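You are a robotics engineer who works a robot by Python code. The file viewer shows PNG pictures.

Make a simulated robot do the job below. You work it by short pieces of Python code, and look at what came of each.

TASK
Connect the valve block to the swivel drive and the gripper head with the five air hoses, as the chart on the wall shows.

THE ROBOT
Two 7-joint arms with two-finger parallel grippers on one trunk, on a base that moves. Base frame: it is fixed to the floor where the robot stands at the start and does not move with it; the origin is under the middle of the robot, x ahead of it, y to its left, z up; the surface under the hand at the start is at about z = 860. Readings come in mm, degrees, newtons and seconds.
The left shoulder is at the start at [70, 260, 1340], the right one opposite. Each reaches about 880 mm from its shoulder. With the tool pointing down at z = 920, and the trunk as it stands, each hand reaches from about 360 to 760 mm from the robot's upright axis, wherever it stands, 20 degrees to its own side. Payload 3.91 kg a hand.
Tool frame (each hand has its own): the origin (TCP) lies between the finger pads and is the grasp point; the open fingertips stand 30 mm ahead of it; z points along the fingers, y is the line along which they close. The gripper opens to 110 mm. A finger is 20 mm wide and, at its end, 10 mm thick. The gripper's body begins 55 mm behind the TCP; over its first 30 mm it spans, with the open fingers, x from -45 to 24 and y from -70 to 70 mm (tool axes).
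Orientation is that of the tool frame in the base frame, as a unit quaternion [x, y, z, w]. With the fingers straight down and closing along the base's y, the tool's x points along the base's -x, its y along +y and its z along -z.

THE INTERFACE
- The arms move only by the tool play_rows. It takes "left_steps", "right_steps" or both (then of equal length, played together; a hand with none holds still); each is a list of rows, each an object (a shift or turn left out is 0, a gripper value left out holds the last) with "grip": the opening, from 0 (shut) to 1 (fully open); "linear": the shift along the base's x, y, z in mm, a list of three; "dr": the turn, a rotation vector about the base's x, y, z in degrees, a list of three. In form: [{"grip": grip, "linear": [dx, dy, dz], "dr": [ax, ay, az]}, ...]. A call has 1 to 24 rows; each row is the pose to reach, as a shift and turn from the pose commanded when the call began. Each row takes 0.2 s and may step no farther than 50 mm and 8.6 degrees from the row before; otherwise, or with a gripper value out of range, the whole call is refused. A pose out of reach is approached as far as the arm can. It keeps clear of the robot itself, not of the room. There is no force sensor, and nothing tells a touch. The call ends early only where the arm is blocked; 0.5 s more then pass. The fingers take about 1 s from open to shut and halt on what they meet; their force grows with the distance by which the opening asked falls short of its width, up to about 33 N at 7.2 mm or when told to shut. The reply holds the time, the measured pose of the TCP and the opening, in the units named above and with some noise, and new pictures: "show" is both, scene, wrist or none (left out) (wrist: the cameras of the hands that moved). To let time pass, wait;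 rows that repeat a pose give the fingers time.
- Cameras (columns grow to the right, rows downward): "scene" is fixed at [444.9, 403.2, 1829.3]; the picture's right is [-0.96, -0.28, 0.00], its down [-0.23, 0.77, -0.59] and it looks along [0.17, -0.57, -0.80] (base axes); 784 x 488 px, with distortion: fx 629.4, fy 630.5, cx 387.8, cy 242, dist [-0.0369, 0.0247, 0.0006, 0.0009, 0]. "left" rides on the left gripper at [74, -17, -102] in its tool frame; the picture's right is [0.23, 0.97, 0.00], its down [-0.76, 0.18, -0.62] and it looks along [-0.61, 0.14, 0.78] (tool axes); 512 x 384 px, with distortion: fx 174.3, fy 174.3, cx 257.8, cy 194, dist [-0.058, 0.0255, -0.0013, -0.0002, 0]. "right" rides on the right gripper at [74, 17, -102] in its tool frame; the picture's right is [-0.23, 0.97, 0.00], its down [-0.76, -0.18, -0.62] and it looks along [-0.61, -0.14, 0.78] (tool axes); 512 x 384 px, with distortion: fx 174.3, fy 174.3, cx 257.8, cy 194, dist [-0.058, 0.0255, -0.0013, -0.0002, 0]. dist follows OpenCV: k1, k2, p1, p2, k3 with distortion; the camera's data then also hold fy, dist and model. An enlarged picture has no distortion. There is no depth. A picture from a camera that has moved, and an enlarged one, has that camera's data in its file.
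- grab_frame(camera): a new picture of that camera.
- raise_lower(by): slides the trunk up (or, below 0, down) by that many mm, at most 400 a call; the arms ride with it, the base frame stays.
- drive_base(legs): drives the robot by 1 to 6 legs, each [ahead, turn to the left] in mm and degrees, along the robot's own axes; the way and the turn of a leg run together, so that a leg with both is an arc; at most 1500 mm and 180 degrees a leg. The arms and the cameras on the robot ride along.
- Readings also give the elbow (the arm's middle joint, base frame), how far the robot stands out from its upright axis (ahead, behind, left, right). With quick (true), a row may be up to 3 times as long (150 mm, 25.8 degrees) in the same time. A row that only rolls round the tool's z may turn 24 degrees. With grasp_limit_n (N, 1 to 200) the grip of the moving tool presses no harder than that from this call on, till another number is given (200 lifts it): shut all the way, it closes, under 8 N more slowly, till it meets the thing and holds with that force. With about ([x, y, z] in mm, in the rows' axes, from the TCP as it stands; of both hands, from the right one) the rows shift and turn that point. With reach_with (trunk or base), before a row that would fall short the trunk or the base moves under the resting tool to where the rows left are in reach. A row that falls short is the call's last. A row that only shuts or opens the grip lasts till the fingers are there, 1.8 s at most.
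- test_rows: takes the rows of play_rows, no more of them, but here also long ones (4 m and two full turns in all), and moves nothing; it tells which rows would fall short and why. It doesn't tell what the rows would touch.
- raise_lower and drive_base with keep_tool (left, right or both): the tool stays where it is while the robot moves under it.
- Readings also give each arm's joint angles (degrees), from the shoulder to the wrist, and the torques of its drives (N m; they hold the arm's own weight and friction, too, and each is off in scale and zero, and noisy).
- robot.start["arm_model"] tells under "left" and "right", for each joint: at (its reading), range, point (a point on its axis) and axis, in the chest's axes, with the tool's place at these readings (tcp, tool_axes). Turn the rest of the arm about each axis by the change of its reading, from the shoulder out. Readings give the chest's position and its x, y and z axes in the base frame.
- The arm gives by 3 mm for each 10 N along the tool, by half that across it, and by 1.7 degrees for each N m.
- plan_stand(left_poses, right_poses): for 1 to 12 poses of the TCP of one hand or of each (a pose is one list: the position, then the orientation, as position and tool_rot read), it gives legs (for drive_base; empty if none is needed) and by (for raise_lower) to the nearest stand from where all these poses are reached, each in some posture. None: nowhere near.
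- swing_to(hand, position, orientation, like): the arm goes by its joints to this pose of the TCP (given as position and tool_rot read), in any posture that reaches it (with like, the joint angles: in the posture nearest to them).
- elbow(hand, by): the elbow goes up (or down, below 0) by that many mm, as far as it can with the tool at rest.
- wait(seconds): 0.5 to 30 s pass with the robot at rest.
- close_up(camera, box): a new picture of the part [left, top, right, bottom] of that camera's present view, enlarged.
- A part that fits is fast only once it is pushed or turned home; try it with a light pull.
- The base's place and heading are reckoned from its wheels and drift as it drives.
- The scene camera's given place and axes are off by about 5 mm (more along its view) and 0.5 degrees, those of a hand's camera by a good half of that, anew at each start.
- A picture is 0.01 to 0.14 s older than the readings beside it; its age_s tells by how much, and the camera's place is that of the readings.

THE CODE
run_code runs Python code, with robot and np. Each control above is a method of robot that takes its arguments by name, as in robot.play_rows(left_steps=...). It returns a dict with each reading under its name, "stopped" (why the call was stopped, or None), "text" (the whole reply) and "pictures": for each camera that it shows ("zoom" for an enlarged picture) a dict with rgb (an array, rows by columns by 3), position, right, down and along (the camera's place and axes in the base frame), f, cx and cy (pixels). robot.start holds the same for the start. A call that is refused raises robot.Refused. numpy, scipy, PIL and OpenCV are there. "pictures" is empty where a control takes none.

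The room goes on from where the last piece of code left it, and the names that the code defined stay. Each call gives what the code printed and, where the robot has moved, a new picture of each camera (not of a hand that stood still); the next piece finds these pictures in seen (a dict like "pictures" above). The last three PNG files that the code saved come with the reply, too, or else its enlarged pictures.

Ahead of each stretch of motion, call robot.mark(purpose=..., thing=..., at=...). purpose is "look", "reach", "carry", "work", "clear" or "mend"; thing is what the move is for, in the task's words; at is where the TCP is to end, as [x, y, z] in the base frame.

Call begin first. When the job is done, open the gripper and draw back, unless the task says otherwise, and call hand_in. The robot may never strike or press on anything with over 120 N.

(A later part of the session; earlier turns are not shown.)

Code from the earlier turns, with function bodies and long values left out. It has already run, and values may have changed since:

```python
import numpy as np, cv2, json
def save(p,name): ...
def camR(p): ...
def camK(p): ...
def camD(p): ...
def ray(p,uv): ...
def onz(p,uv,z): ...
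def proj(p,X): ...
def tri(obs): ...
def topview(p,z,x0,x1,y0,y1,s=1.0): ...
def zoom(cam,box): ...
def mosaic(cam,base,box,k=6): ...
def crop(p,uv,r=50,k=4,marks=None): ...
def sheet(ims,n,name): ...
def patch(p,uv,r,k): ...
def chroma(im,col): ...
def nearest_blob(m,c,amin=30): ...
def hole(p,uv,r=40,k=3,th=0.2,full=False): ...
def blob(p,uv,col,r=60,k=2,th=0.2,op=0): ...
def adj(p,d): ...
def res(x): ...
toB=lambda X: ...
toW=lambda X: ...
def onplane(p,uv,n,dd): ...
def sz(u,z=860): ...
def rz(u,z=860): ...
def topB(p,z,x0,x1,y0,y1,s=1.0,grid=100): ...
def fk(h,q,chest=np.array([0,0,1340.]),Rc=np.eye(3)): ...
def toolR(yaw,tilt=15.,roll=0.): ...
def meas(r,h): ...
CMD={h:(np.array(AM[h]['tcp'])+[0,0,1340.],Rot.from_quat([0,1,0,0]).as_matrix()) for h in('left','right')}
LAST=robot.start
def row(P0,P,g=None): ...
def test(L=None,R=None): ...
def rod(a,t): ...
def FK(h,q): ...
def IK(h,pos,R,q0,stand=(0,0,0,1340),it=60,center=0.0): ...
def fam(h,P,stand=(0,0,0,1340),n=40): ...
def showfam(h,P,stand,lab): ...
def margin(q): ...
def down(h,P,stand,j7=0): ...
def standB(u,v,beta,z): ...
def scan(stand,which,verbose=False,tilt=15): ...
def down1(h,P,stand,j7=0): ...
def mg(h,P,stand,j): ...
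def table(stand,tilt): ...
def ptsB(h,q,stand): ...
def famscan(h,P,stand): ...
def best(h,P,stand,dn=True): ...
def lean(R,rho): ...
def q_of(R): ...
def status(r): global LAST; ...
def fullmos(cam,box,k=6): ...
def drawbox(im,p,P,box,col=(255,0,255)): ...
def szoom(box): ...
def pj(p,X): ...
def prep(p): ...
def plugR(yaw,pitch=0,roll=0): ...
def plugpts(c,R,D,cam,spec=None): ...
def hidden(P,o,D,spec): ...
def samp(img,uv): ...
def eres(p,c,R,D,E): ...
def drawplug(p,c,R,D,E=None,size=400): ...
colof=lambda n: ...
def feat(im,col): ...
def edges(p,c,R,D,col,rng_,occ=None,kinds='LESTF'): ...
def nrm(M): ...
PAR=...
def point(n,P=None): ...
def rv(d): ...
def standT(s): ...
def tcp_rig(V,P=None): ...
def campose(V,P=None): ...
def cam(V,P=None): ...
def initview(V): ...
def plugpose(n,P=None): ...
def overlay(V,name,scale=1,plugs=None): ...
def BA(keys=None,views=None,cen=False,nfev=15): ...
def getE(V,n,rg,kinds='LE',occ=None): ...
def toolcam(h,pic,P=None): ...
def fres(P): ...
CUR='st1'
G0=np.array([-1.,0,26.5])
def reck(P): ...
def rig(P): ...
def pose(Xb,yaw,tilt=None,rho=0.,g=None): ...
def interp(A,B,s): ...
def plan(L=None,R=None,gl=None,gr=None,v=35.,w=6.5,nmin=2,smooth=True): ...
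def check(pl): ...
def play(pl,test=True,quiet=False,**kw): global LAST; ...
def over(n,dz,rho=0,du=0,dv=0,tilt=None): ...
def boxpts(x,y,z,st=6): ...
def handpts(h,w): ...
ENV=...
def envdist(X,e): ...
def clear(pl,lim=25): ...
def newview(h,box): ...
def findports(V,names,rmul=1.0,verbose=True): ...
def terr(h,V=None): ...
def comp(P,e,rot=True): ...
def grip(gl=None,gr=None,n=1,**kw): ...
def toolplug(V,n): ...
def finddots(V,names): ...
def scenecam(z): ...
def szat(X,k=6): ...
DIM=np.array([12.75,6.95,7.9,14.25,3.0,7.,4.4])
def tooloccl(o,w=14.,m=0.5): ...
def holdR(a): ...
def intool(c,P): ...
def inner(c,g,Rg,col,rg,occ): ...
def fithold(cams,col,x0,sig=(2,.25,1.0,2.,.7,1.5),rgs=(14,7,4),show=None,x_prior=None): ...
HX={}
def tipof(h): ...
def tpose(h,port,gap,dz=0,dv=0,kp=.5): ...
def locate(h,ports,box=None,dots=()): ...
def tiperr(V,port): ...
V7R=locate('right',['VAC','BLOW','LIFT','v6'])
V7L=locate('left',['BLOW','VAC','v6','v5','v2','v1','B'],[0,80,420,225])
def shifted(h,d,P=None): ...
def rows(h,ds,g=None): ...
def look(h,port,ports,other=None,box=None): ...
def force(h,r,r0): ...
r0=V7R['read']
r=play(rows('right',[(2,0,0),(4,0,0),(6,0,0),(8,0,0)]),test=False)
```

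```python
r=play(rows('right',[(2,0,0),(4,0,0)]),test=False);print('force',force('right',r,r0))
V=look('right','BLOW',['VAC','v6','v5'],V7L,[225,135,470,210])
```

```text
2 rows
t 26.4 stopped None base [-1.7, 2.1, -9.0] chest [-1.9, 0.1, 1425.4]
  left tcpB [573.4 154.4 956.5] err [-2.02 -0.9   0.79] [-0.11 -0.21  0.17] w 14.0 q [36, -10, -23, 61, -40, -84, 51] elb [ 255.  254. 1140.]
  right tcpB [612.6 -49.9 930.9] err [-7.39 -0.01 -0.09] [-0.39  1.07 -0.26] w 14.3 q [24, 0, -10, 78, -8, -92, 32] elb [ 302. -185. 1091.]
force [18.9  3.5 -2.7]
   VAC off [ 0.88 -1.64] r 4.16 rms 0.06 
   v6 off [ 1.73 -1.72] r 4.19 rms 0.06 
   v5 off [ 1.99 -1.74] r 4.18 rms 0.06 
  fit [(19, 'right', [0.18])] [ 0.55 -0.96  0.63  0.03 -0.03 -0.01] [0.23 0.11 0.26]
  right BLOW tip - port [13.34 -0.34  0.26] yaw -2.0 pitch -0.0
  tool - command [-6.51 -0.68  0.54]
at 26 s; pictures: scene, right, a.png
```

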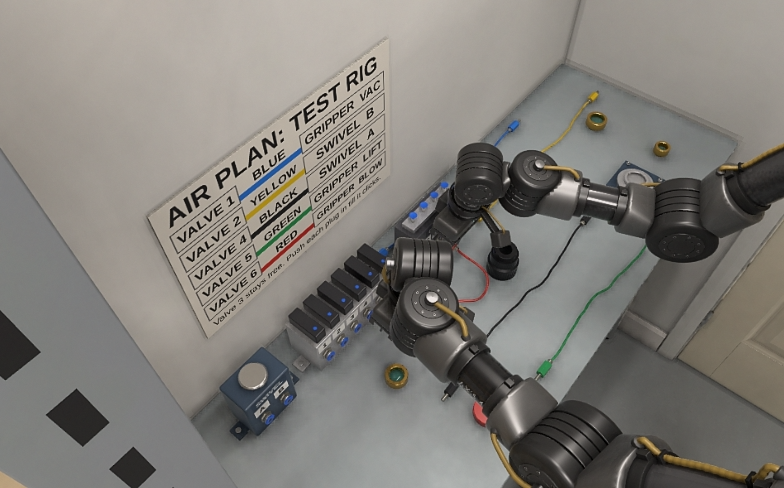

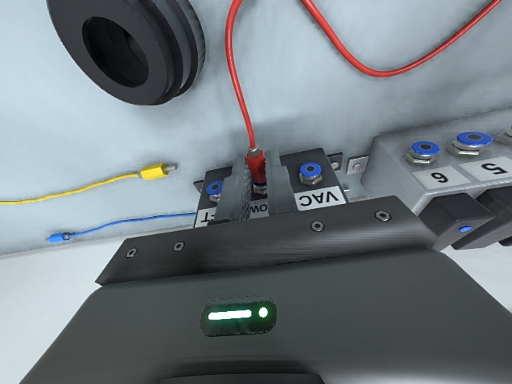

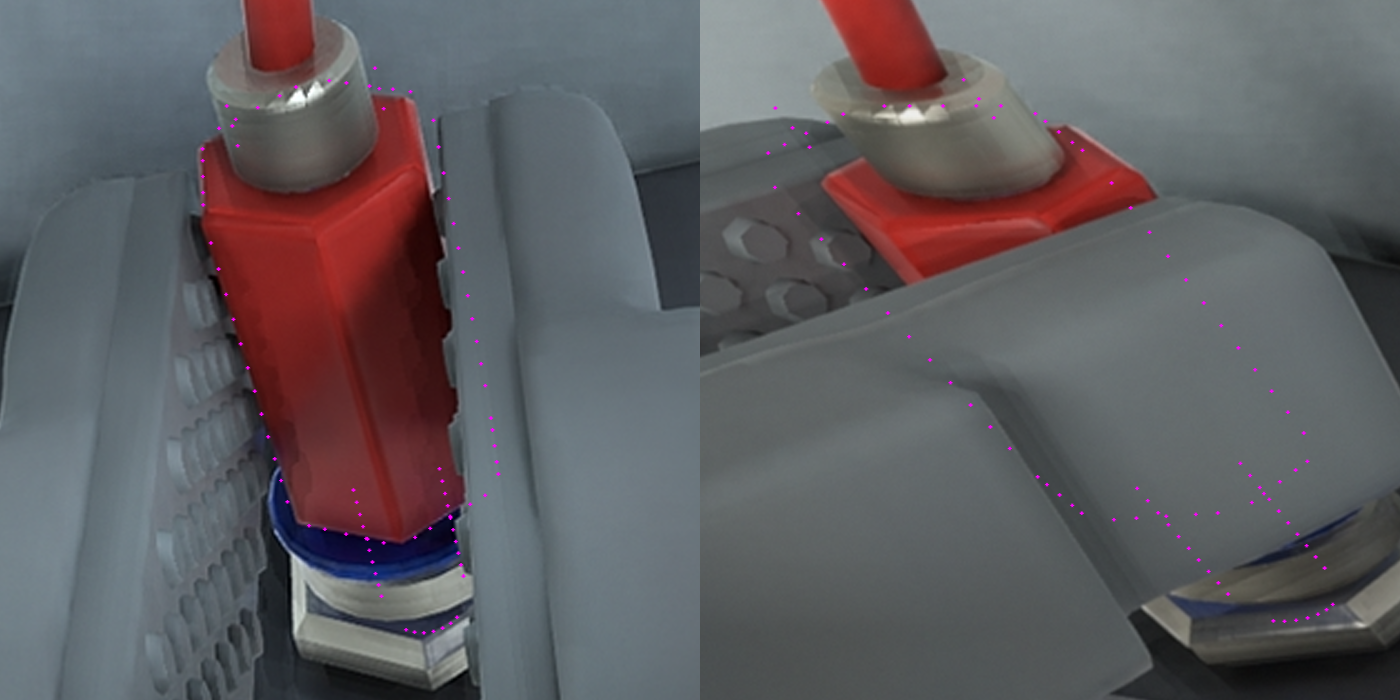

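```python
r=play(rows('right',[(1.5,0,0),(2.5,0,0)]),test=False);print('force',force('right',r,r0))
V=look('right','BLOW',['VAC','v6','v5'],None,[225,135,470,210])
```

```text
2 rows
t 27.1 stopped None base [-1.8, 2.1, -9.0] chest [-4.5, 2.1, 1425.3]
  left tcpB [573.  155.3 956.7] err [-2.41  0.02  0.99] [-0.08 -0.32  0.18] w 14.0 q [36, -10, -23, 61, -40, -84, 51] elb [ 255.  254. 1140.]
  right tcpB [613.  -50.1 931.1] err [-9.5  -0.18  0.11] [-0.47  1.4  -0.15] w 14.3 q [24, 0, -10, 77, -9, -92, 32] elb [ 311. -185. 1094.]
force [25.1  2.7 -2.6]
   VAC off [ 0.77 -1.5 ] r 4.15 rms 0.06 
   v6 off [ 1.43 -1.58] r 4.17 rms 0.06 
   v5 off [ 1.62 -1.6 ] r 4.16 rms 0.06 
  fit [(20, 'right', [0.21])] [ 0.41 -0.84  0.67  0.04 -0.03 -0.  ] [0.23 0.11 0.26]
  right BLOW tip - port [13.4  -0.41  0.31] yaw -1.9 pitch -0.4
  tool - command [-8.79 -0.78  0.78]
at 27 s; pictures: scene, a.png
```

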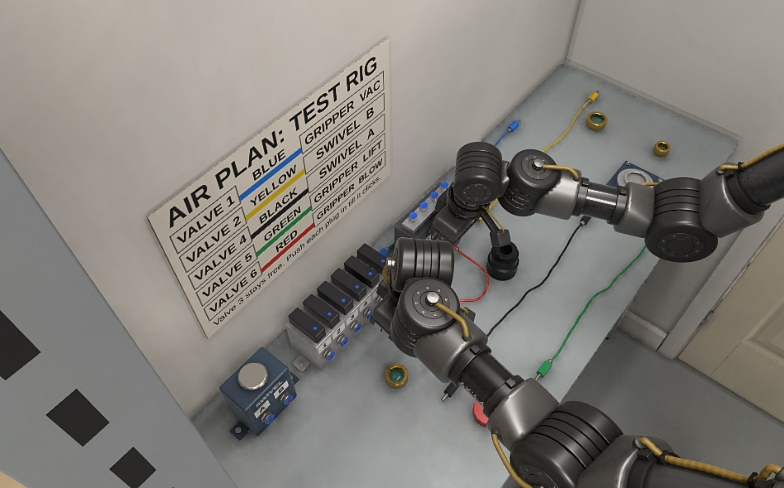

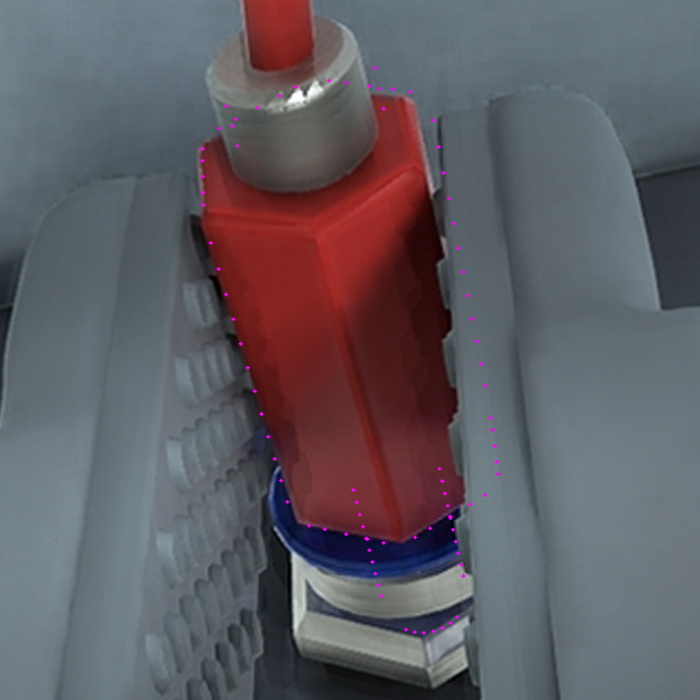

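```python
r=play(rows('right',[(-4,0,0),(-8,0,0),(-11,0,0),(-12.5,0,0)]),test=False);print('force',force('right',r,r0))
V=look('right','BLOW',['VAC','v6','v5'],None,[225,135,470,210])
```

```text
4 rows
t 28.0 stopped None base [-1.4, 2.1, -9.0] chest [0.8, -3.2, 1425.2]
  left tcpB [577.1 153.9 955.8] err [ 1.67 -1.39  0.09] [ 0.   -0.18  0.21] w 14.0 q [36, -10, -23, 61, -40, -84, 51] elb [ 258.  257. 1140.]
  right tcpB [612.2 -50.1 930.5] err [ 2.15 -0.2  -0.49] [-0.08  0.07 -0.14] w 14.3 q [22, 0, -11, 79, -8, -92, 33] elb [ 299. -190. 1085.]
force [ 0.3  2.8 -1.4]
   VAC off [ 0.97 -1.63] r 4.16 rms 0.06 
   v6 off [ 2.23 -1.94] r 4.20 rms 0.06 
   v5 off [ 2.78 -2.05] r 4.20 rms 0.07 
  fit [(21, 'right', [0.09])] [ 0.74 -1.01  0.36  0.03 -0.03 -0.13] [0.25 0.12 0.26]
  right BLOW tip - port [13.53 -0.36  0.17] yaw -2.0 pitch 0.9
  tool - command [ 3.23 -0.84 -0.12]
at 28 s; pictures: scene, left, a.png
```

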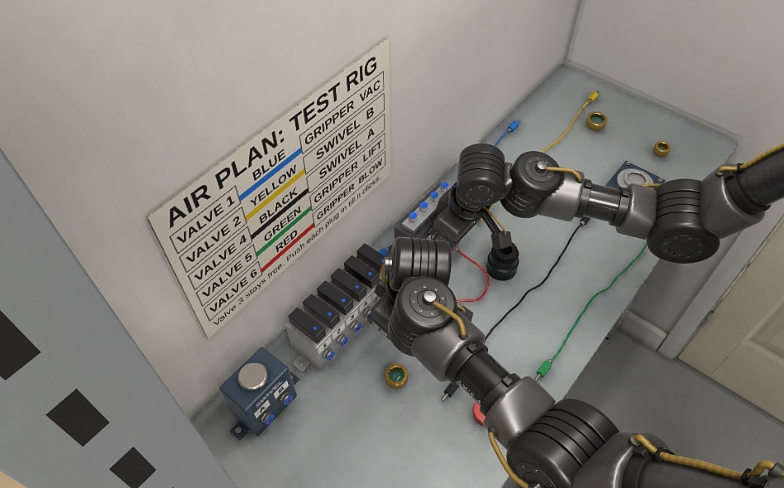

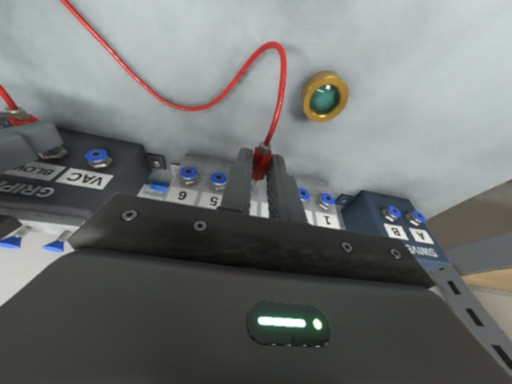

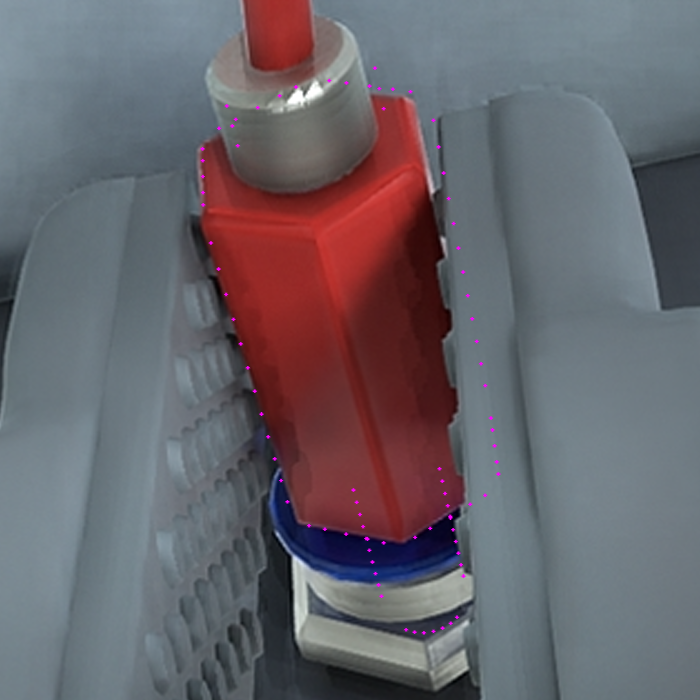

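```python
r=play(rows('right',[(-1.5,0,0),(-2.5,0,0)]),test=False);print('force',force('right',r,r0))
V=look('right','BLOW',['VAC','v6','v5'],None,[225,135,470,210])
```

```text
2 rows
t 28.8 stopped None base [-1.6, 2.1, -9.0] chest [2.0, -2.6, 1426.1]
  left tcpB [578.4 154.5 954.7] err [ 2.92 -0.75 -1.01] [ 0.   -0.18  0.21] w 14.0 q [36, -10, -23, 61, -40, -84, 51] elb [ 257.  256. 1142.]
  right tcpB [612.4 -51.5 930.6] err [ 4.88 -1.51 -0.39] [-0.05 -0.52 -0.38] w 14.3 q [22, 1, -11, 80, -8, -91, 33] elb [ 297. -191. 1085.]
force [-8.   2.   1.2]
   VAC off [-0.64 -0.45] r 4.12 rms 0.06 
   v6 off [-0.44 -0.58] r 4.14 rms 0.06 
   v5 off [-0.41 -0.61] r 4.13 rms 0.06 
  fit [(22, 'right', [0.18])] [ 0.41  0.53  0.24  0.05 -0.03 -0.01] [0.24 0.11 0.25]
  right BLOW tip - port [13.1  -0.45  0.47] yaw -2.1 pitch 1.5
  tool - command [ 5.05 -0.86 -0.15]
at 29 s; pictures: scene, a.png
```

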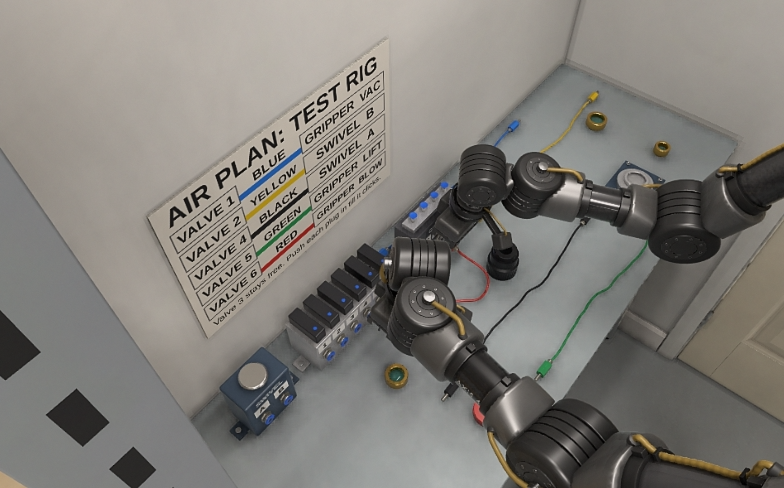

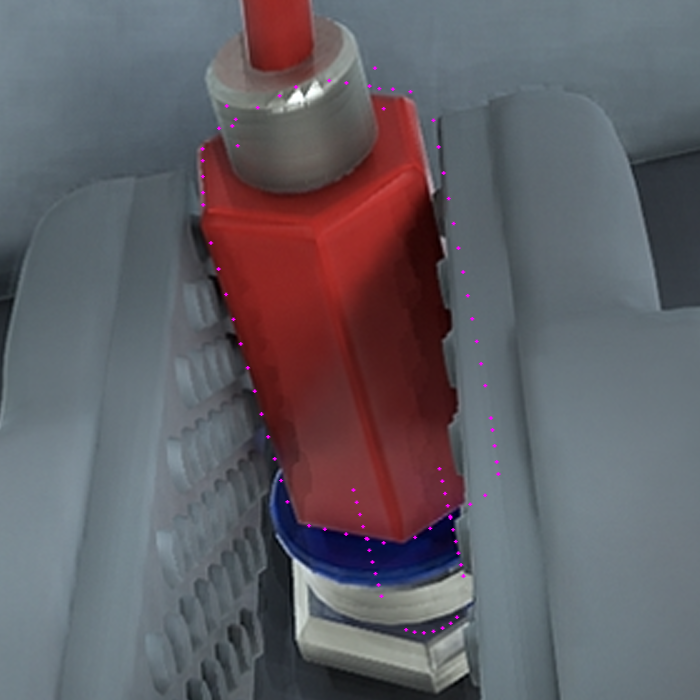

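```python
def cat(*pls):
    """join plans; a hand missing in one holds its pose"""
    hs=set().union(*pls);out={h:[] for h in hs}
    for p in pls:
        n=len(next(iter(p.values())))
        for h in hs: out[h]+=p[h] if h in p else[((out[h][-1][0] if out[h] else CMD[h]),None)]*n
    return out
def after(pl,fn):
    """plan fn() as if pl had been played"""
    keep=dict(CMD)
    for h in pl: CMD[h]=pl[h][-1][0]
    try: return cat(pl,fn())
    finally: CMD.update(keep)
robot.mark(purpose='clear',thing='red hose plug in gripper BLOW',at=pose((565,-115,955),0)[0].round(1).tolist())
rel={'right':[(shifted('right',(4.5,0,0)),None)]+[(shifted('right',(4.5,0,0)),24/110.)]*3}
pl=after(rel,lambda:plan(R=[shifted('right',(-8,0,28)),pose((575,-85,950),0,rho=4),pose((568,-115,955),0,rho=5)],L=[CMD['left'],pose((585,130,922),0),tpose('left','v6',5)],v=[15,25,16]))
clear(pl,12);r=play(pl)
robot.mark(purpose='work',thing='red hose plug into valve 6',at=tpose('left','v6',-13.4)[0].round(1).tolist())
V8L=locate('left',['VAC','v5','v4','v3','v2','v1'],[100,125,440,215]);V8R=locate('right',['LIFT','VAC','v6','v5','v4'],[215,100,512,215])
P=tcp_rig(V8L);ims=[]
x=fithold([intool(cam(V8L),P),intool(cam(V8R),P)],'red',HX['left'],sig=(2,1,2,2.,1,2),rgs=(11,8,5,4),show=ims)
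sheet(ims,2,'a.png');tiperr(V8L,'v6');overlay(V8R,'b.png',.8,[])
```

```text
clearance {('right', 'finger', 'ports'): (5.3, 3)}
13 rows
t 32.1 stopped None base [-1.7, 2.1, -9.0] chest [0.9, -0.6, 1424.1]
  left tcpB [595.2  85.2 930.8] err [ 0.22 -1.35 -0.46] [ 0.31 -0.    0.11] w 14.0 q [42, -16, -35, 43, -27, -72, 51] elb [ 284.  220. 1178.]
  right tcpB [ 564.  -115.8  980.7] err [ 0.42 -1.11  0.65] [ 0.1  -0.23  0.08] w 24.3 q [11, 2, -3, 104, -12, -99, 30] elb [ 237. -221. 1060.]
   VAC off [-0.59 -0.39] r 4.17 rms 0.05 
   v4 off [-0.84 -0.43] r 4.16 rms 0.06 
   v3 off [-0.88 -0.43] r 4.36 rms 0.05 
   v2 off [-0.91 -0.45] r 4.17 rms 0.06 
   v1 off [-0.94 -0.45] r 4.17 rms 0.06 
  fit [(23, 'left', [0.07])] [ 0.11  0.72  0.56  0.01 -0.01 -0.01] [0.08 0.12 0.1 ]
   VAC off [0.36 0.32] r 4.10 rms 0.06 
   v6 off [0.23 0.45] r 4.12 rms 0.06 
  fit [(24, 'right', [0.1])] [-0.2  -0.32 -0.15 -0.03  0.02  0.02] [0.4  0.23 0.39]
hold [ 0.08 -0.22 26.75 -1.03  1.09 -2.68] sd [0.11 0.09 0.14 0.28 0.24 1.  ] n 42 med 0.55 tip [-26.22   0.29  32.84]
  left v6 tip - port [-4.96 -0.44  0.11] yaw 0.6 pitch -0.5
at 32 s; pictures: scene, right, left, a.png, b.png
```

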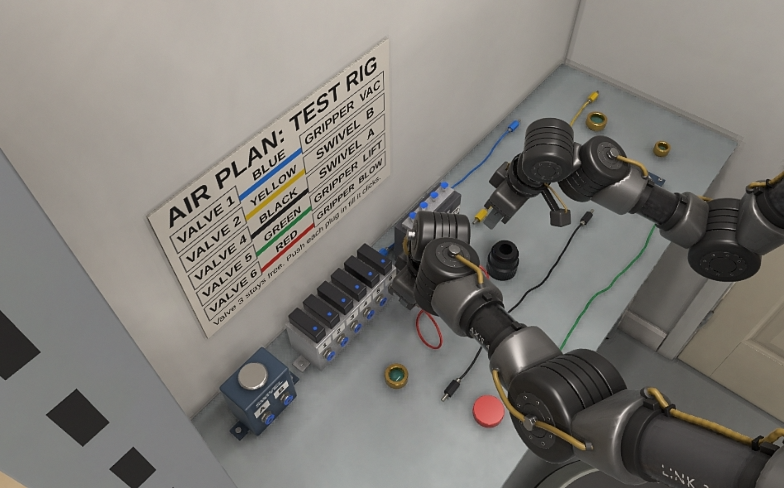

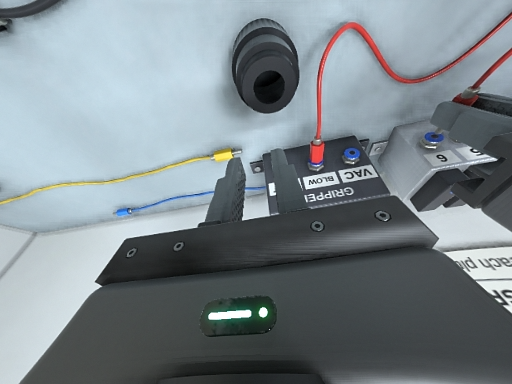

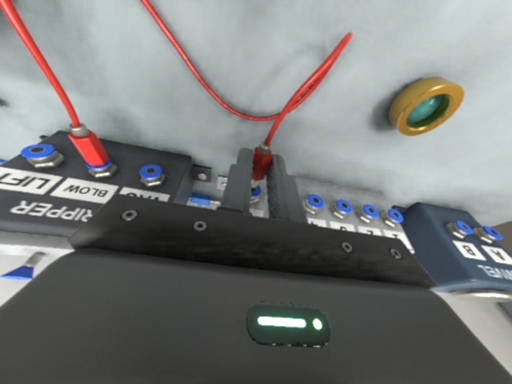

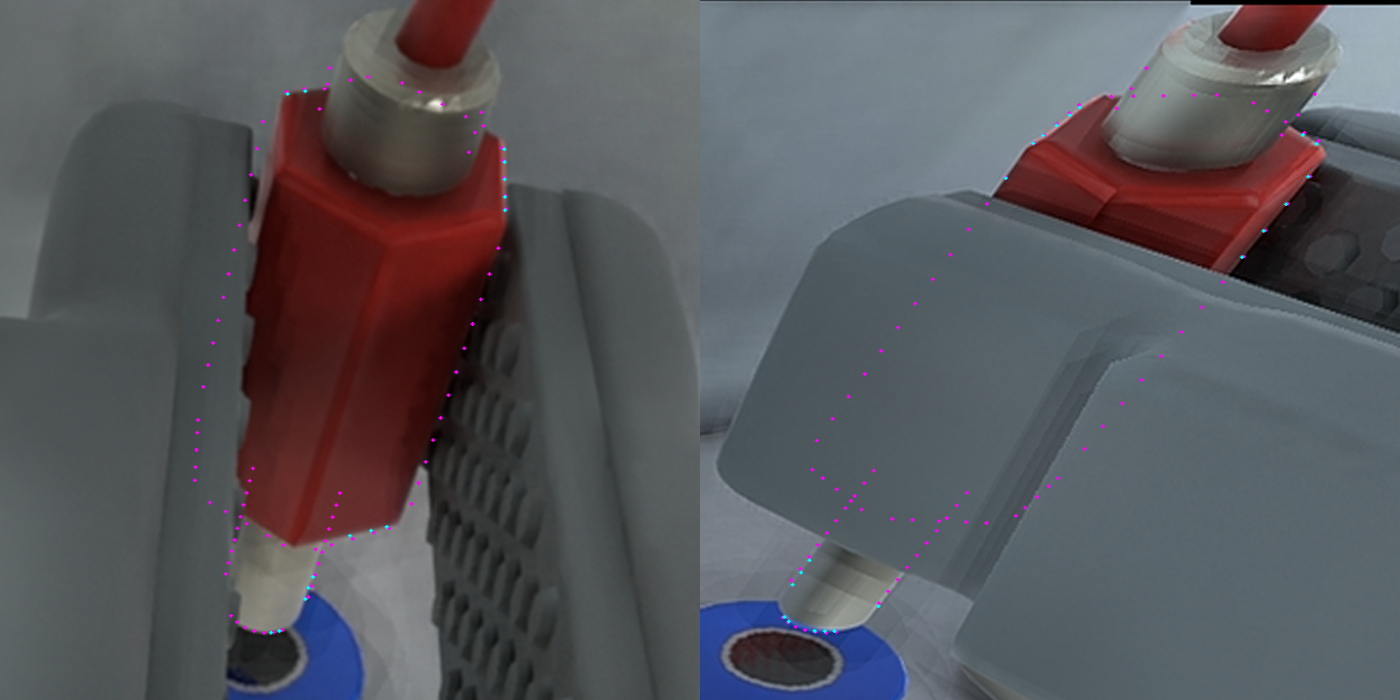

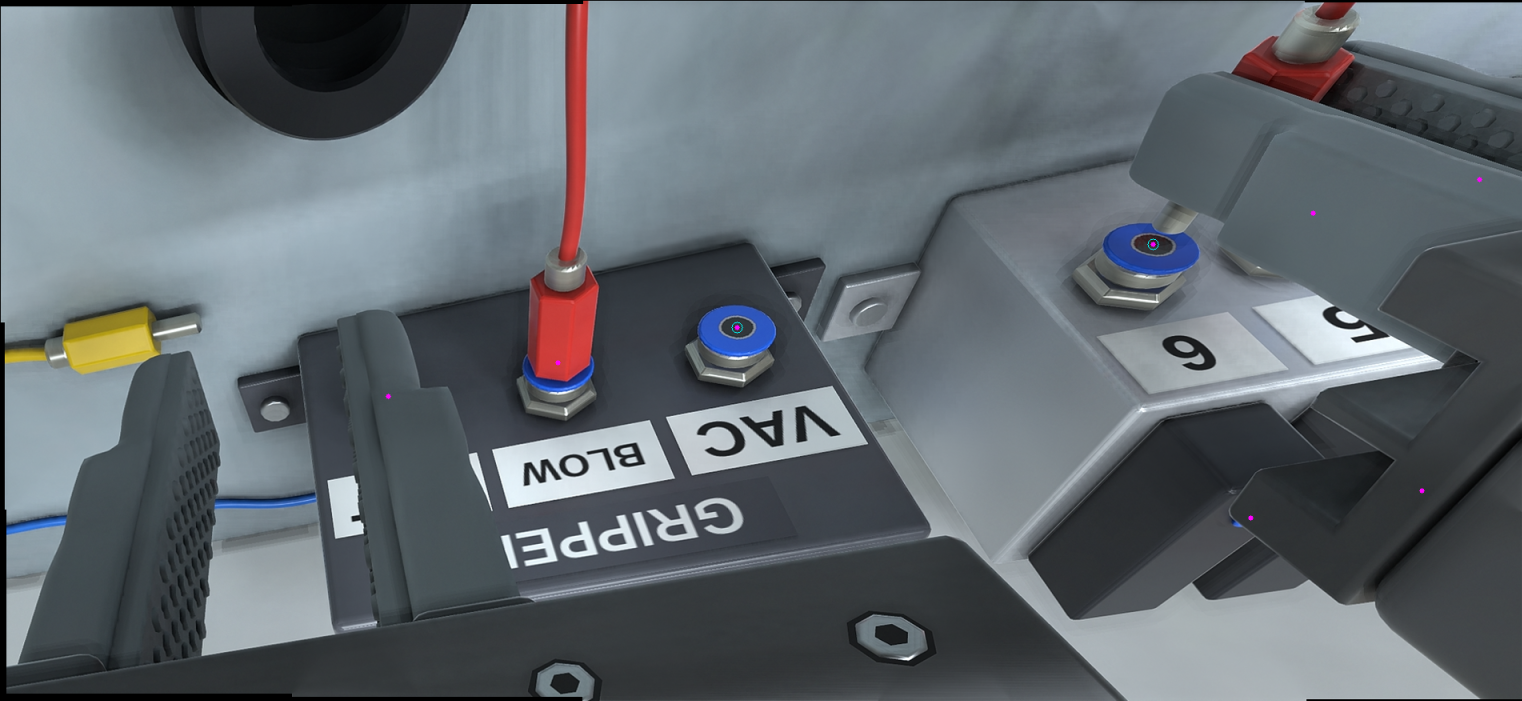

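```python
r0=LAST
r=play(rows('left',[(1.5,.3,0),(4,.3,0),(7,.3,0),(10,.3,0)]),test=False);print('force',force('left',r,r0))
V=look('left','v6',['VAC','v4','v3','v2','v1'],V8R,[100,135,420,215])
```

```text
4 rows
t 33.2 stopped None base [-1.7, 2.1, -9.0] chest [0.4, -0.7, 1424.1]
  left tcpB [603.9  85.6 930.5] err [-1.06 -1.2  -0.76] [0.27 0.11 0.21] w 14.0 q [45, -17, -35, 38, -26, -70, 49] elb [ 293.  214. 1187.]
  right tcpB [ 563.7 -116.   980.7] err [ 0.15 -1.22  0.65] [ 0.1  -0.23  0.08] w 24.3 q [11, 2, -4, 104, -12, -99, 30] elb [ 237. -221. 1060.]
force [2.3 0.9 2.9]
   VAC off [-0.57 -0.19] r 4.16 rms 0.06 
   v4 off [-0.69 -0.46] r 4.16 rms 0.06 
   v3 off [-0.62 -0.52] r 4.38 rms 0.05 
   v2 off [-0.44 -0.61] r 4.18 rms 0.06 
   v1 off [-0.28 -0.68] r 4.20 rms 0.06 
  fit [(25, 'left', [0.18])] [ 0.26  0.73  0.4   0.   -0.01 -0.1 ] [0.08 0.11 0.09]
  left v6 tip - port [ 3.84  0.06 -0.42] yaw 0.7 pitch -0.6
  tool - command [-1.11 -0.44 -0.37]
at 33 s; pictures: scene, left, a.png
```

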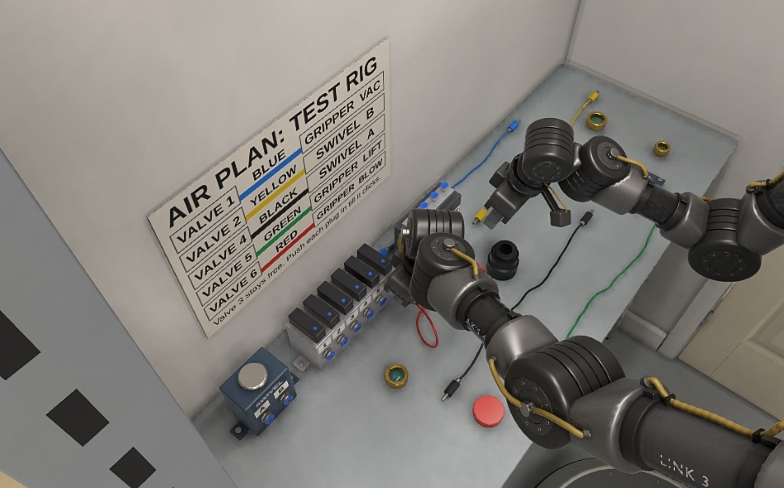

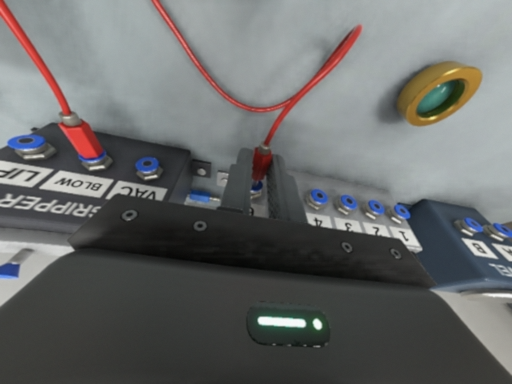

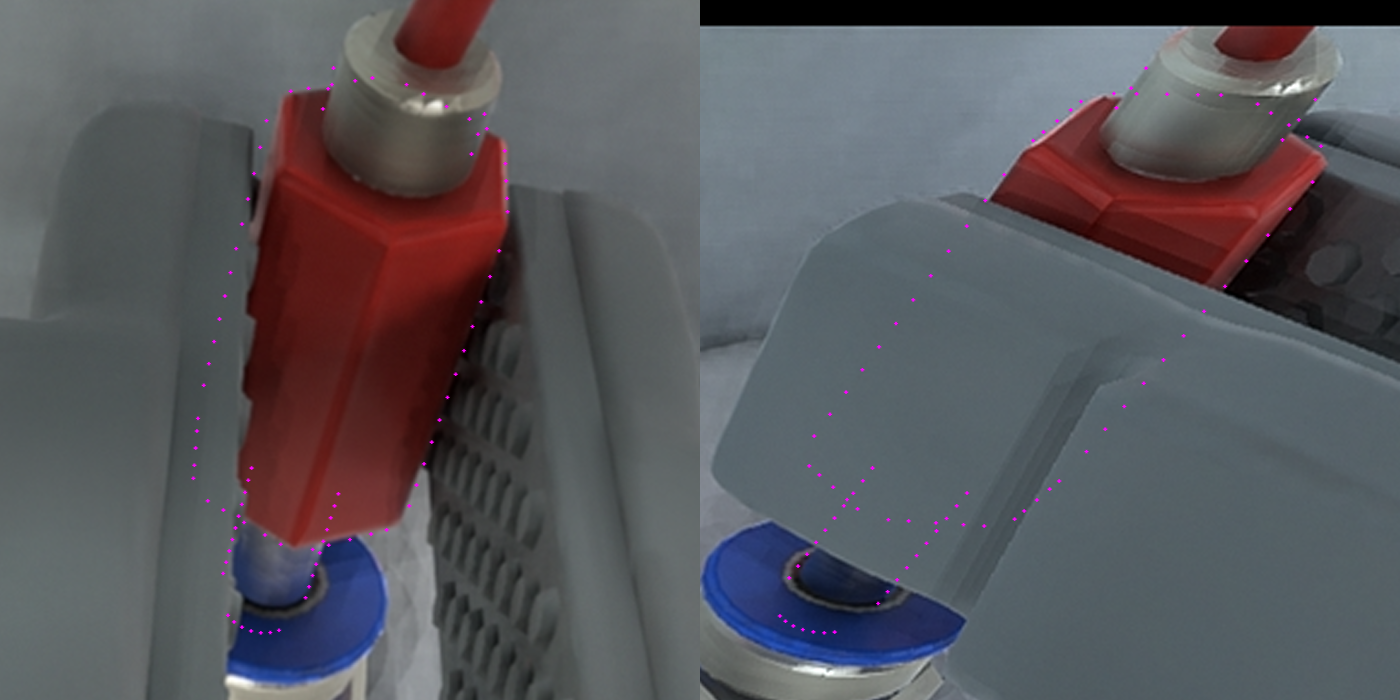

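```python
r=play(rows('left',[(d,0,.3) for d in(2.5,6,9.5,13,15.5,17.5)]));print('force',force('left',r,r0))
V=look('left','v6',['VAC','v4','v3','v2','v1'],None,[100,135,420,215])
```

```text
NOT PLAYED: left hand would fall short: row 5, 6 (row 5: the arm would meet the robot's body; short by 5.0 mm and 0.0 degrees; the last pose is in reach with the trunk moved by -100.0 mm; with reach_with the robot looks for a place from which the rows are in reach)
Traceback (most recent call last):
  File "code53", line 2, in <module>
    r=play(rows('left',[(d,0,.3) for d in(2.5,6,9.5,13,15.5,17.5)]));print('force',force('left',r,r0))
  File "code30", line 37, in play
    if 'short' in t: print('NOT PLAYED:',t);raise RuntimeError('test')
                                            ^^^^^^^^^^^^^^^^^^^^^^^^^^
RuntimeError: test
at 33 s; pictures: scene
```

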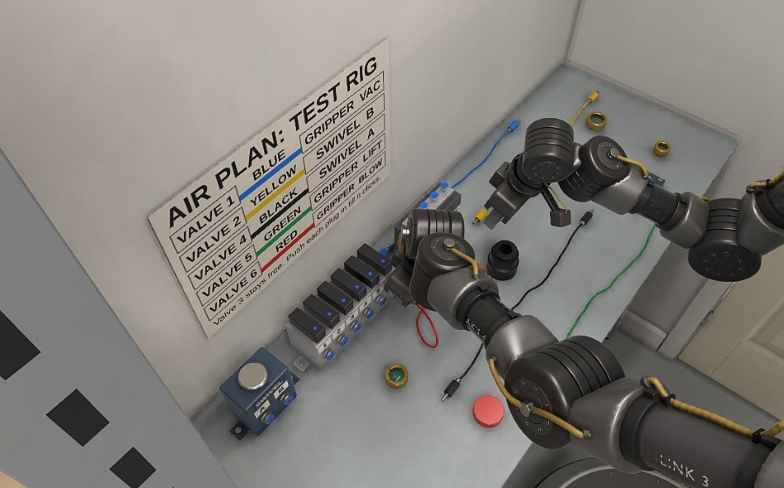

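```python
Pf=shifted('left',(18,0,0))
for z in(1425,1395,1365):
    print(z)
    for q,p in famscan('left',Pf,(0,0,-8.8,z))[::3]: print('  ',q.round(0),p[3].round(0),margin(q).min().round())
print(robot.test_rows(left_steps=[row(CMD['left'],shifted('left',(d,0,0))) for d in(10,11,12,13,14,15,16,17)])['text'])
```

```text
1425
   [ 45. -23. -26.  30.   2. -68.  18.] [ 297.  179. 1203.] 0.0
   [ 45. -23. -26.  30.   2. -68.  18.] [ 297.  179. 1203.] 0.0
   [ 45. -23. -26.  30.   2. -68.  18.] [ 297.  179. 1203.] 0.0
   [ 46. -21. -29.  30.  -7. -67.  28.] [ 302.  189. 1205.] 2.0
   [ 49. -20. -33.  27. -18. -65.  40.] [ 312.  197. 1216.] 3.0
   [ 53. -20. -38.  20. -28. -59.  52.] [ 325.  198. 1237.] 3.0
1395
   [ 43. -23. -26.  40.   9. -75.  11.] [ 288.  177. 1162.] 0.0
   [ 43. -23. -26.  40.   9. -75.  11.] [ 288.  177. 1162.] 0.0
   [ 43. -23. -26.  40.   9. -75.  11.] [ 288.  177. 1162.] 0.0
   [ 43. -21. -27.  40.  -0. -76.  20.] [ 290.  186. 1161.] 2.0
   [ 45. -20. -29.  40. -12. -75.  32.] [ 296.  198. 1165.] 3.0
   [ 47. -19. -31.  37. -23. -73.  44.] [ 306.  207. 1175.] 4.0
   [ 51. -18. -35.  32. -34. -68.  56.] [ 319.  213. 1192.] 5.0
   [ 57. -18. -43.  24. -43. -59.  69.] [ 335.  211. 1220.] 5.0
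1365
   [ 42. -23. -27.  46.  13. -81.   7.] [ 286.  176. 1129.] 0.0
   [ 42. -23. -27.  46.  14. -81.   7.] [ 286.  176. 1129.] 0.0
   [ 42. -23. -27.  46.  14. -81.   7.] [ 286.  176. 1129.] 0.0
   [ 42. -22. -27.  47.   4. -82.  16.] [ 287.  185. 1127.] 1.0
   [ 43. -20. -27.  47.  -9. -82.  28.] [ 291.  196. 1129.] 3.0
   [ 45. -19. -28.  45. -21. -80.  40.] [ 299.  205. 1136.] 4.0
   [ 48. -18. -29.  42. -33. -78.  52.] [ 310.  214. 1148.] 5.0
   [ 52. -17. -33.  36. -43. -72.  64.] [ 324.  220. 1167.] 6.0
   [ 58. -17. -42.  29. -52. -62.  77.] [ 339.  221. 1196.] 6.0
   [ 65. -19. -57.  20. -58. -47.  89.] [ 352.  207. 1230.] 4.0
every row is in reach
at 33 s; pictures: scene
```

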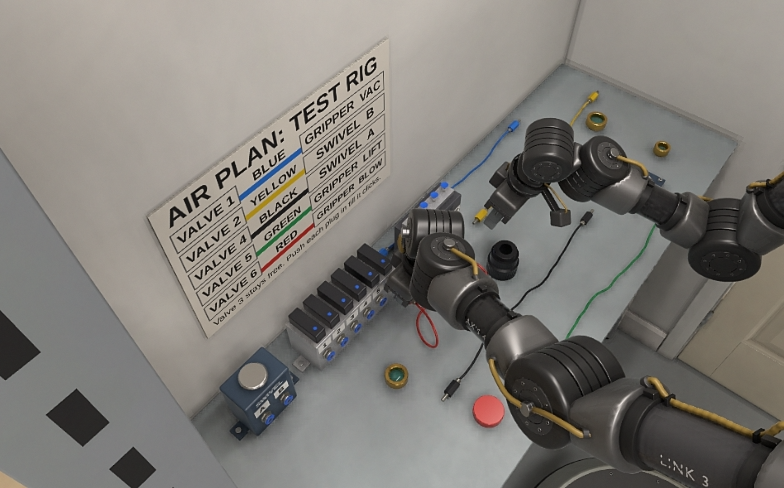

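```python
for ds in([2.5,5,7.5,10,11.5,13,14,15,16,17,17.5],[2.5,6,10,11,12,13,14,15,16,17],[10,11,12,13,14,15,16,17,18,19,20,21,22]):
    print(check(rows('left',[(d,0,.3) for d in ds])))
    print(check(rows('left',[(d,0,0) for d in ds])))
```

```text
left hand would fall short: row 11 (row 11: the arm would meet the robot's body; short by 3.0 mm and 0.0 degrees; the last pose is in reach with the trunk moved by -100.0 mm; with reach_with the robot looks for a place from which the rows are in reach)
left hand would fall short: row 10, 11 (row 10: the arm would meet the robot's body; short by 3.0 mm and 0.0 degrees; the last pose is in reach with the trunk moved by -100.0 mm; with reach_with the robot looks for a place from which the rows are in reach)
every row is in reach
left hand would fall short: row 10 (row 10: the arm would meet the robot's body; short by 3.0 mm and 0.0 degrees; the last pose is in reach with the trunk moved by -100.0 mm; with reach_with the robot looks for a place from which the rows are in reach)
left hand would fall short: row 9, 10, 11, 12, 13 (row 9: the arm would meet the robot's body; short by 4.0 mm and 0.0 degrees; the last pose is in reach with the trunk moved by -150.0 mm; with reach_with the robot looks for a place from which the rows are in reach)
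left hand would fall short: row 9, 10, 11, 12, 13 (row 9: the arm would meet the robot's body; short by 4.0 mm and 0.0 degrees; the last pose is in reach with the trunk moved by -150.0 mm; with reach_with the robot looks for a place from which the rows are in reach)
at 33 s; pictures: scene
```

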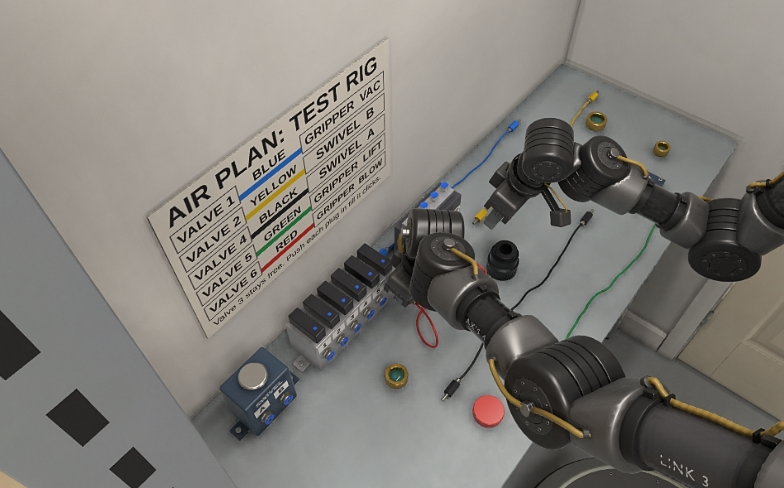

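```python
def pitched(h,deg,P=None):
    P=P or CMD[h];c=P[0]+P[1]@(tipof(h)-holdR(HX[h][3:])[:,0]*3);R=lean(P[1],deg);return c+R@P[1].T@(P[0]-c),R
pl={'left':[(shifted('left',(d,0,.3),pitched('left',a)),None) for d,a in((2.5,.5),(6,1.0),(9.5,1.4),(13,1.8),(15.5,1.8),(17.5,1.8))]}
print(check({'left':pl['left']+[(shifted('left',(3,0,0),pl['left'][-1][0]),None)]}))
r=play(pl);print('force',force('left',r,r0))
V=look('left','v6',['VAC','v4','v3','v2','v1'],None,[100,135,420,215])
```

```text
every row is in reach
6 rows
t 34.7 stopped None base [-1.8, 2.1, -9.0] chest [-3.0, 0.7, 1425.2]
  left tcpB [614.3  88.  930.4] err [-7.34  1.15 -0.21] [ 0.03  1.03 -0.17] w 14.0 q [48, -18, -37, 30, -26, -65, 49] elb [ 305.  208. 1207.]
  right tcpB [ 561.7 -115.   981.8] err [-1.9  -0.25  1.75] [ 0.01 -0.37  0.07] w 24.3 q [11, 3, -4, 104, -12, -99, 30] elb [ 236. -228. 1063.]
force [10.7  3.1  9.2]
   VAC off [1.67 0.51] r 4.15 rms 0.06 
   v4 off [1.07 0.12] r 4.15 rms 0.06 
   v3 off [1.03 0.01] r 4.37 rms 0.06 
   v2 off [ 1.04 -0.08] r 4.17 rms 0.06 
   v1 off [ 1.04 -0.19] r 4.19 rms 0.06 
  fit [(26, 'left', [0.12])] [-0.86 -1.05  0.12  0.06 -0.02 -0.08] [0.07 0.1  0.07]
  left v6 tip - port [14.31  0.05 -0.3 ] yaw 0.3 pitch 0.3
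  tool - command [-7.72 -0.15 -0.1 ]
at 35 s; pictures: scene, left, a.png
```

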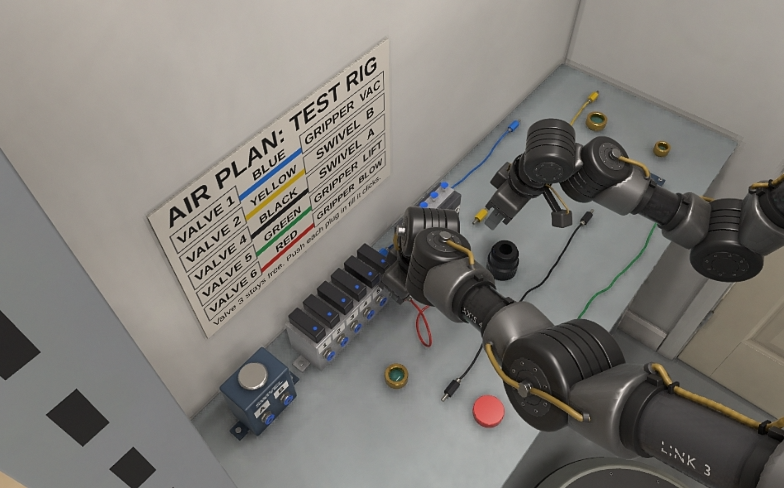

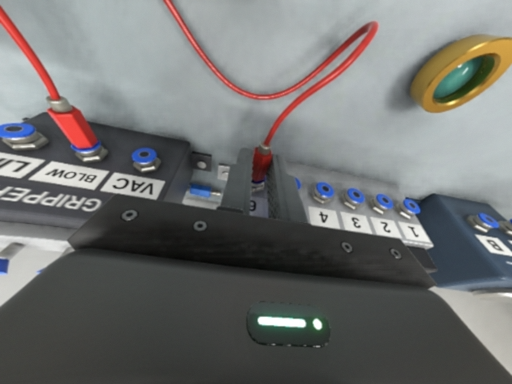

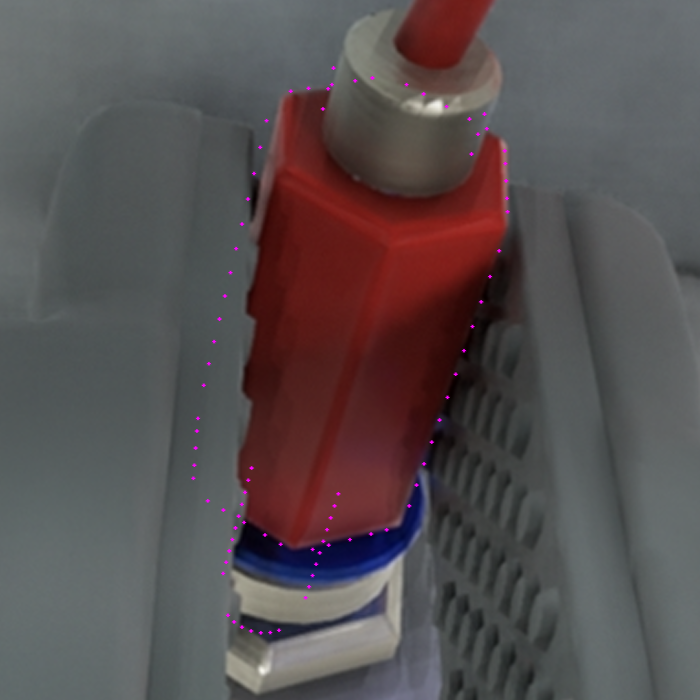

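```python
r=play(rows('left',[(-4,0,0),(-8,0,0),(-11,0,0),(-12.7,0,0)]),test=False);print('force',force('left',r,r0))
V=look('left','v6',['VAC','v4','v3','v2','v1'],None,[100,135,420,215])
```

```text
4 rows
t 35.7 stopped None base [-1.4, 2.1, -9.0] chest [3.2, -1.3, 1423.9]
  left tcpB [613.2  87.8 929.7] err [ 4.23  1.01 -0.91] [-0.09 -0.17 -0.1 ] w 14.0 q [46, -16, -39, 36, -29, -66, 54] elb [ 301.  215. 1192.]
  right tcpB [ 566.  -115.3  978.9] err [ 2.47 -0.56 -1.15] [ 0.08 -0.12  0.08] w 24.3 q [11, 3, -4, 104, -12, -99, 30] elb [ 232. -223. 1061.]
force [-3.8  0.5  1.4]
   VAC off [ 1.2  -0.17] r 4.17 rms 0.06 
   v4 off [ 1.2  -0.39] r 4.16 rms 0.05 
   v3 off [ 1.28 -0.47] r 4.38 rms 0.06 
   v2 off [ 1.42 -0.54] r 4.18 rms 0.06 
   v1 off [ 1.54 -0.59] r 4.19 rms 0.07 
  fit [(27, 'left', [0.11])] [-0.41 -1.03  0.29  0.01 -0.01 -0.08] [0.07 0.1  0.07]
  left v6 tip - port [14.13  0.06 -0.13] yaw 0.4 pitch 1.5
  tool - command [ 4.26 -0.1  -0.62]
at 36 s; pictures: scene, right, a.png
```

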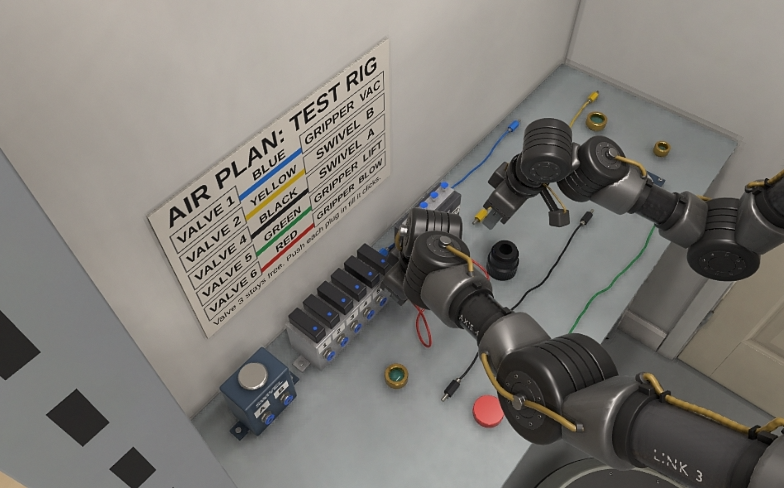

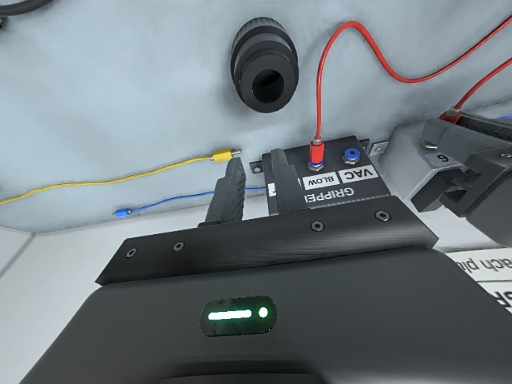

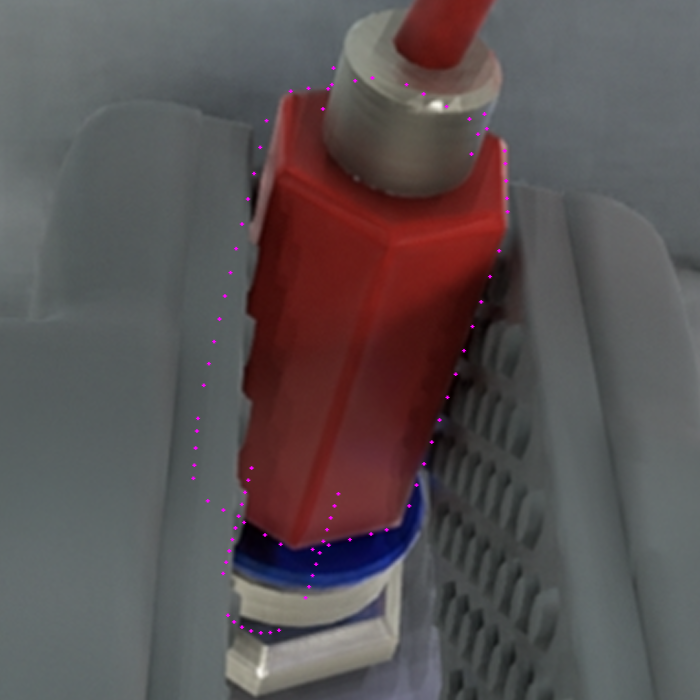

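```python
ENV['p_BLOW']=('b',(595,629),(-59,-44),913);ENV['p_v6']=None;del ENV['p_v6']
rel={'left':[(shifted('left',(4,0,0)),None)]+[(shifted('left',(4,0,0)),24/110.)]*3}
pl=after(rel,lambda:plan(L=[shifted('left',(-10,0,28)),pose((550,130,950),30,rho=8),pose((480,155,925),75,rho=8),over('blackL',32,2)],
    R=[pose((560,-135,955),-8,rho=6),pose((520,-220,950),-40,rho=14),pose((475,-280,925),-75,rho=10),over('blackR',32,4)],gl=[24,32,32,32],gr=32,v=[15,35,35,25]))
print(len(pl['left']),check(pl));clear(pl,15)
pl2=after(pl,lambda:plan(L=[over('blackL',0)],R=[over('blackR',0)]));print(check(pl2));clear(pl2,15)
```

```text
23 every row is in reach
clearance {('left', 'finger', 'ports'): (2.7, 0)}
every row is in reach
clearance {('left', 'finger', 'ports'): (2.7, 0), ('left', 'finger', 'table'): (0.7, 25), ('right', 'finger', 'table'): (0.7, 25)}
at 36 s; pictures: scene
```

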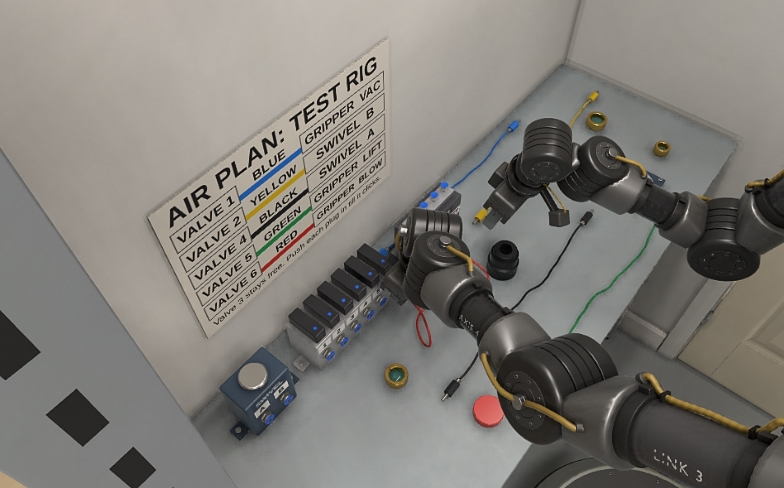

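```python
def release(h,thing,back=4,w=24):
    rel={h:[(shifted(h,(back,0,0)),None)]+[(shifted(h,(back,0,0)),w/110.)]*3+[(shifted(h,(back+d[0],0,d[1])),w/110.) for d in((-1,6),(-5,18),(-10,28))]}
    robot.mark(purpose='clear',thing=thing,at=rel[h][-1][0][0].round(1).tolist());return play(rel,test=False,quiet=True)
release('left','red hose plug in valve 6')
robot.mark(purpose='reach',thing='black hose',at=over('blackL',0)[0].round(1).tolist())
pl=plan(L=[pose((550,130,950),30,rho=8),pose((480,155,925),75,rho=8),over('blackL',32,2)],
    R=[pose((520,-220,950),-40,rho=14),pose((475,-280,925),-75,rho=10),over('blackR',32,4)],gl=32,gr=32,v=[35,35,25],w=7.5)
r=play(pl)
def pickview(h,n,extra=(),box=(200,85,320,190)):
    V=newview(h,list(box))
    for rg in(14,6,4):
        getE(V,n,rg)
        for e in extra: getE(V,e,rg)
        BA(['n%d'%V['id']],[V])
    p,R=tcp_rig(V);print(h,n,'n',PAR['n%d'%V['id']],BA.info,'plug in tool',toolplug(V,n)[0],'tool-cmd',toB(terr(h,V)[0]));return V
VaL=pickview('left','blackL');VaR=pickview('right','blackR')
sheet([drawplug(cam(V),*plugpose(n),DIM,size=600) for V,n in((VaL,'blackL'),(VaR,'blackR'))],2,'a.png')
```

```text
16 rows
t 41.7 stopped None base [-1.7, 2.1, -9.0] chest [0.2, 0.1, 1424.2]
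  left tcpB [456.4 150.5 923.2] err [-0.77 -0.73 -0.94] [-0.04 -0.18 -0.17] w 32.0 q [23, -5, -44, 80, 4, -104, 115] elb [ 176.  256. 1090.]
  right tcpB [ 462.7 -290.6  923.7] err [ 0.8  -0.45 -0.38] [ 0.1  -0.02 -0.02] w 32.2 q [-5, 17, -2, 110, 16, -104, 92] elb [ 153. -339. 1063.]
left blackL n [-0.1  -2.21  4.78 -0.06 -0.06 -0.05] [(28, 'left', [0.81])] plug in tool [ 3.61  1.54 62.12] tool-cmd [ 0.01 -2.8   3.84]
right blackR n [-0.1   1.8   3.61  0.01 -0.04  0.1 ] [(29, 'right', [0.68])] plug in tool [ 5.07 -2.55 61.11] tool-cmd [0.01 1.16 3.22]
at 42 s; pictures: scene, right, left, a.png
```

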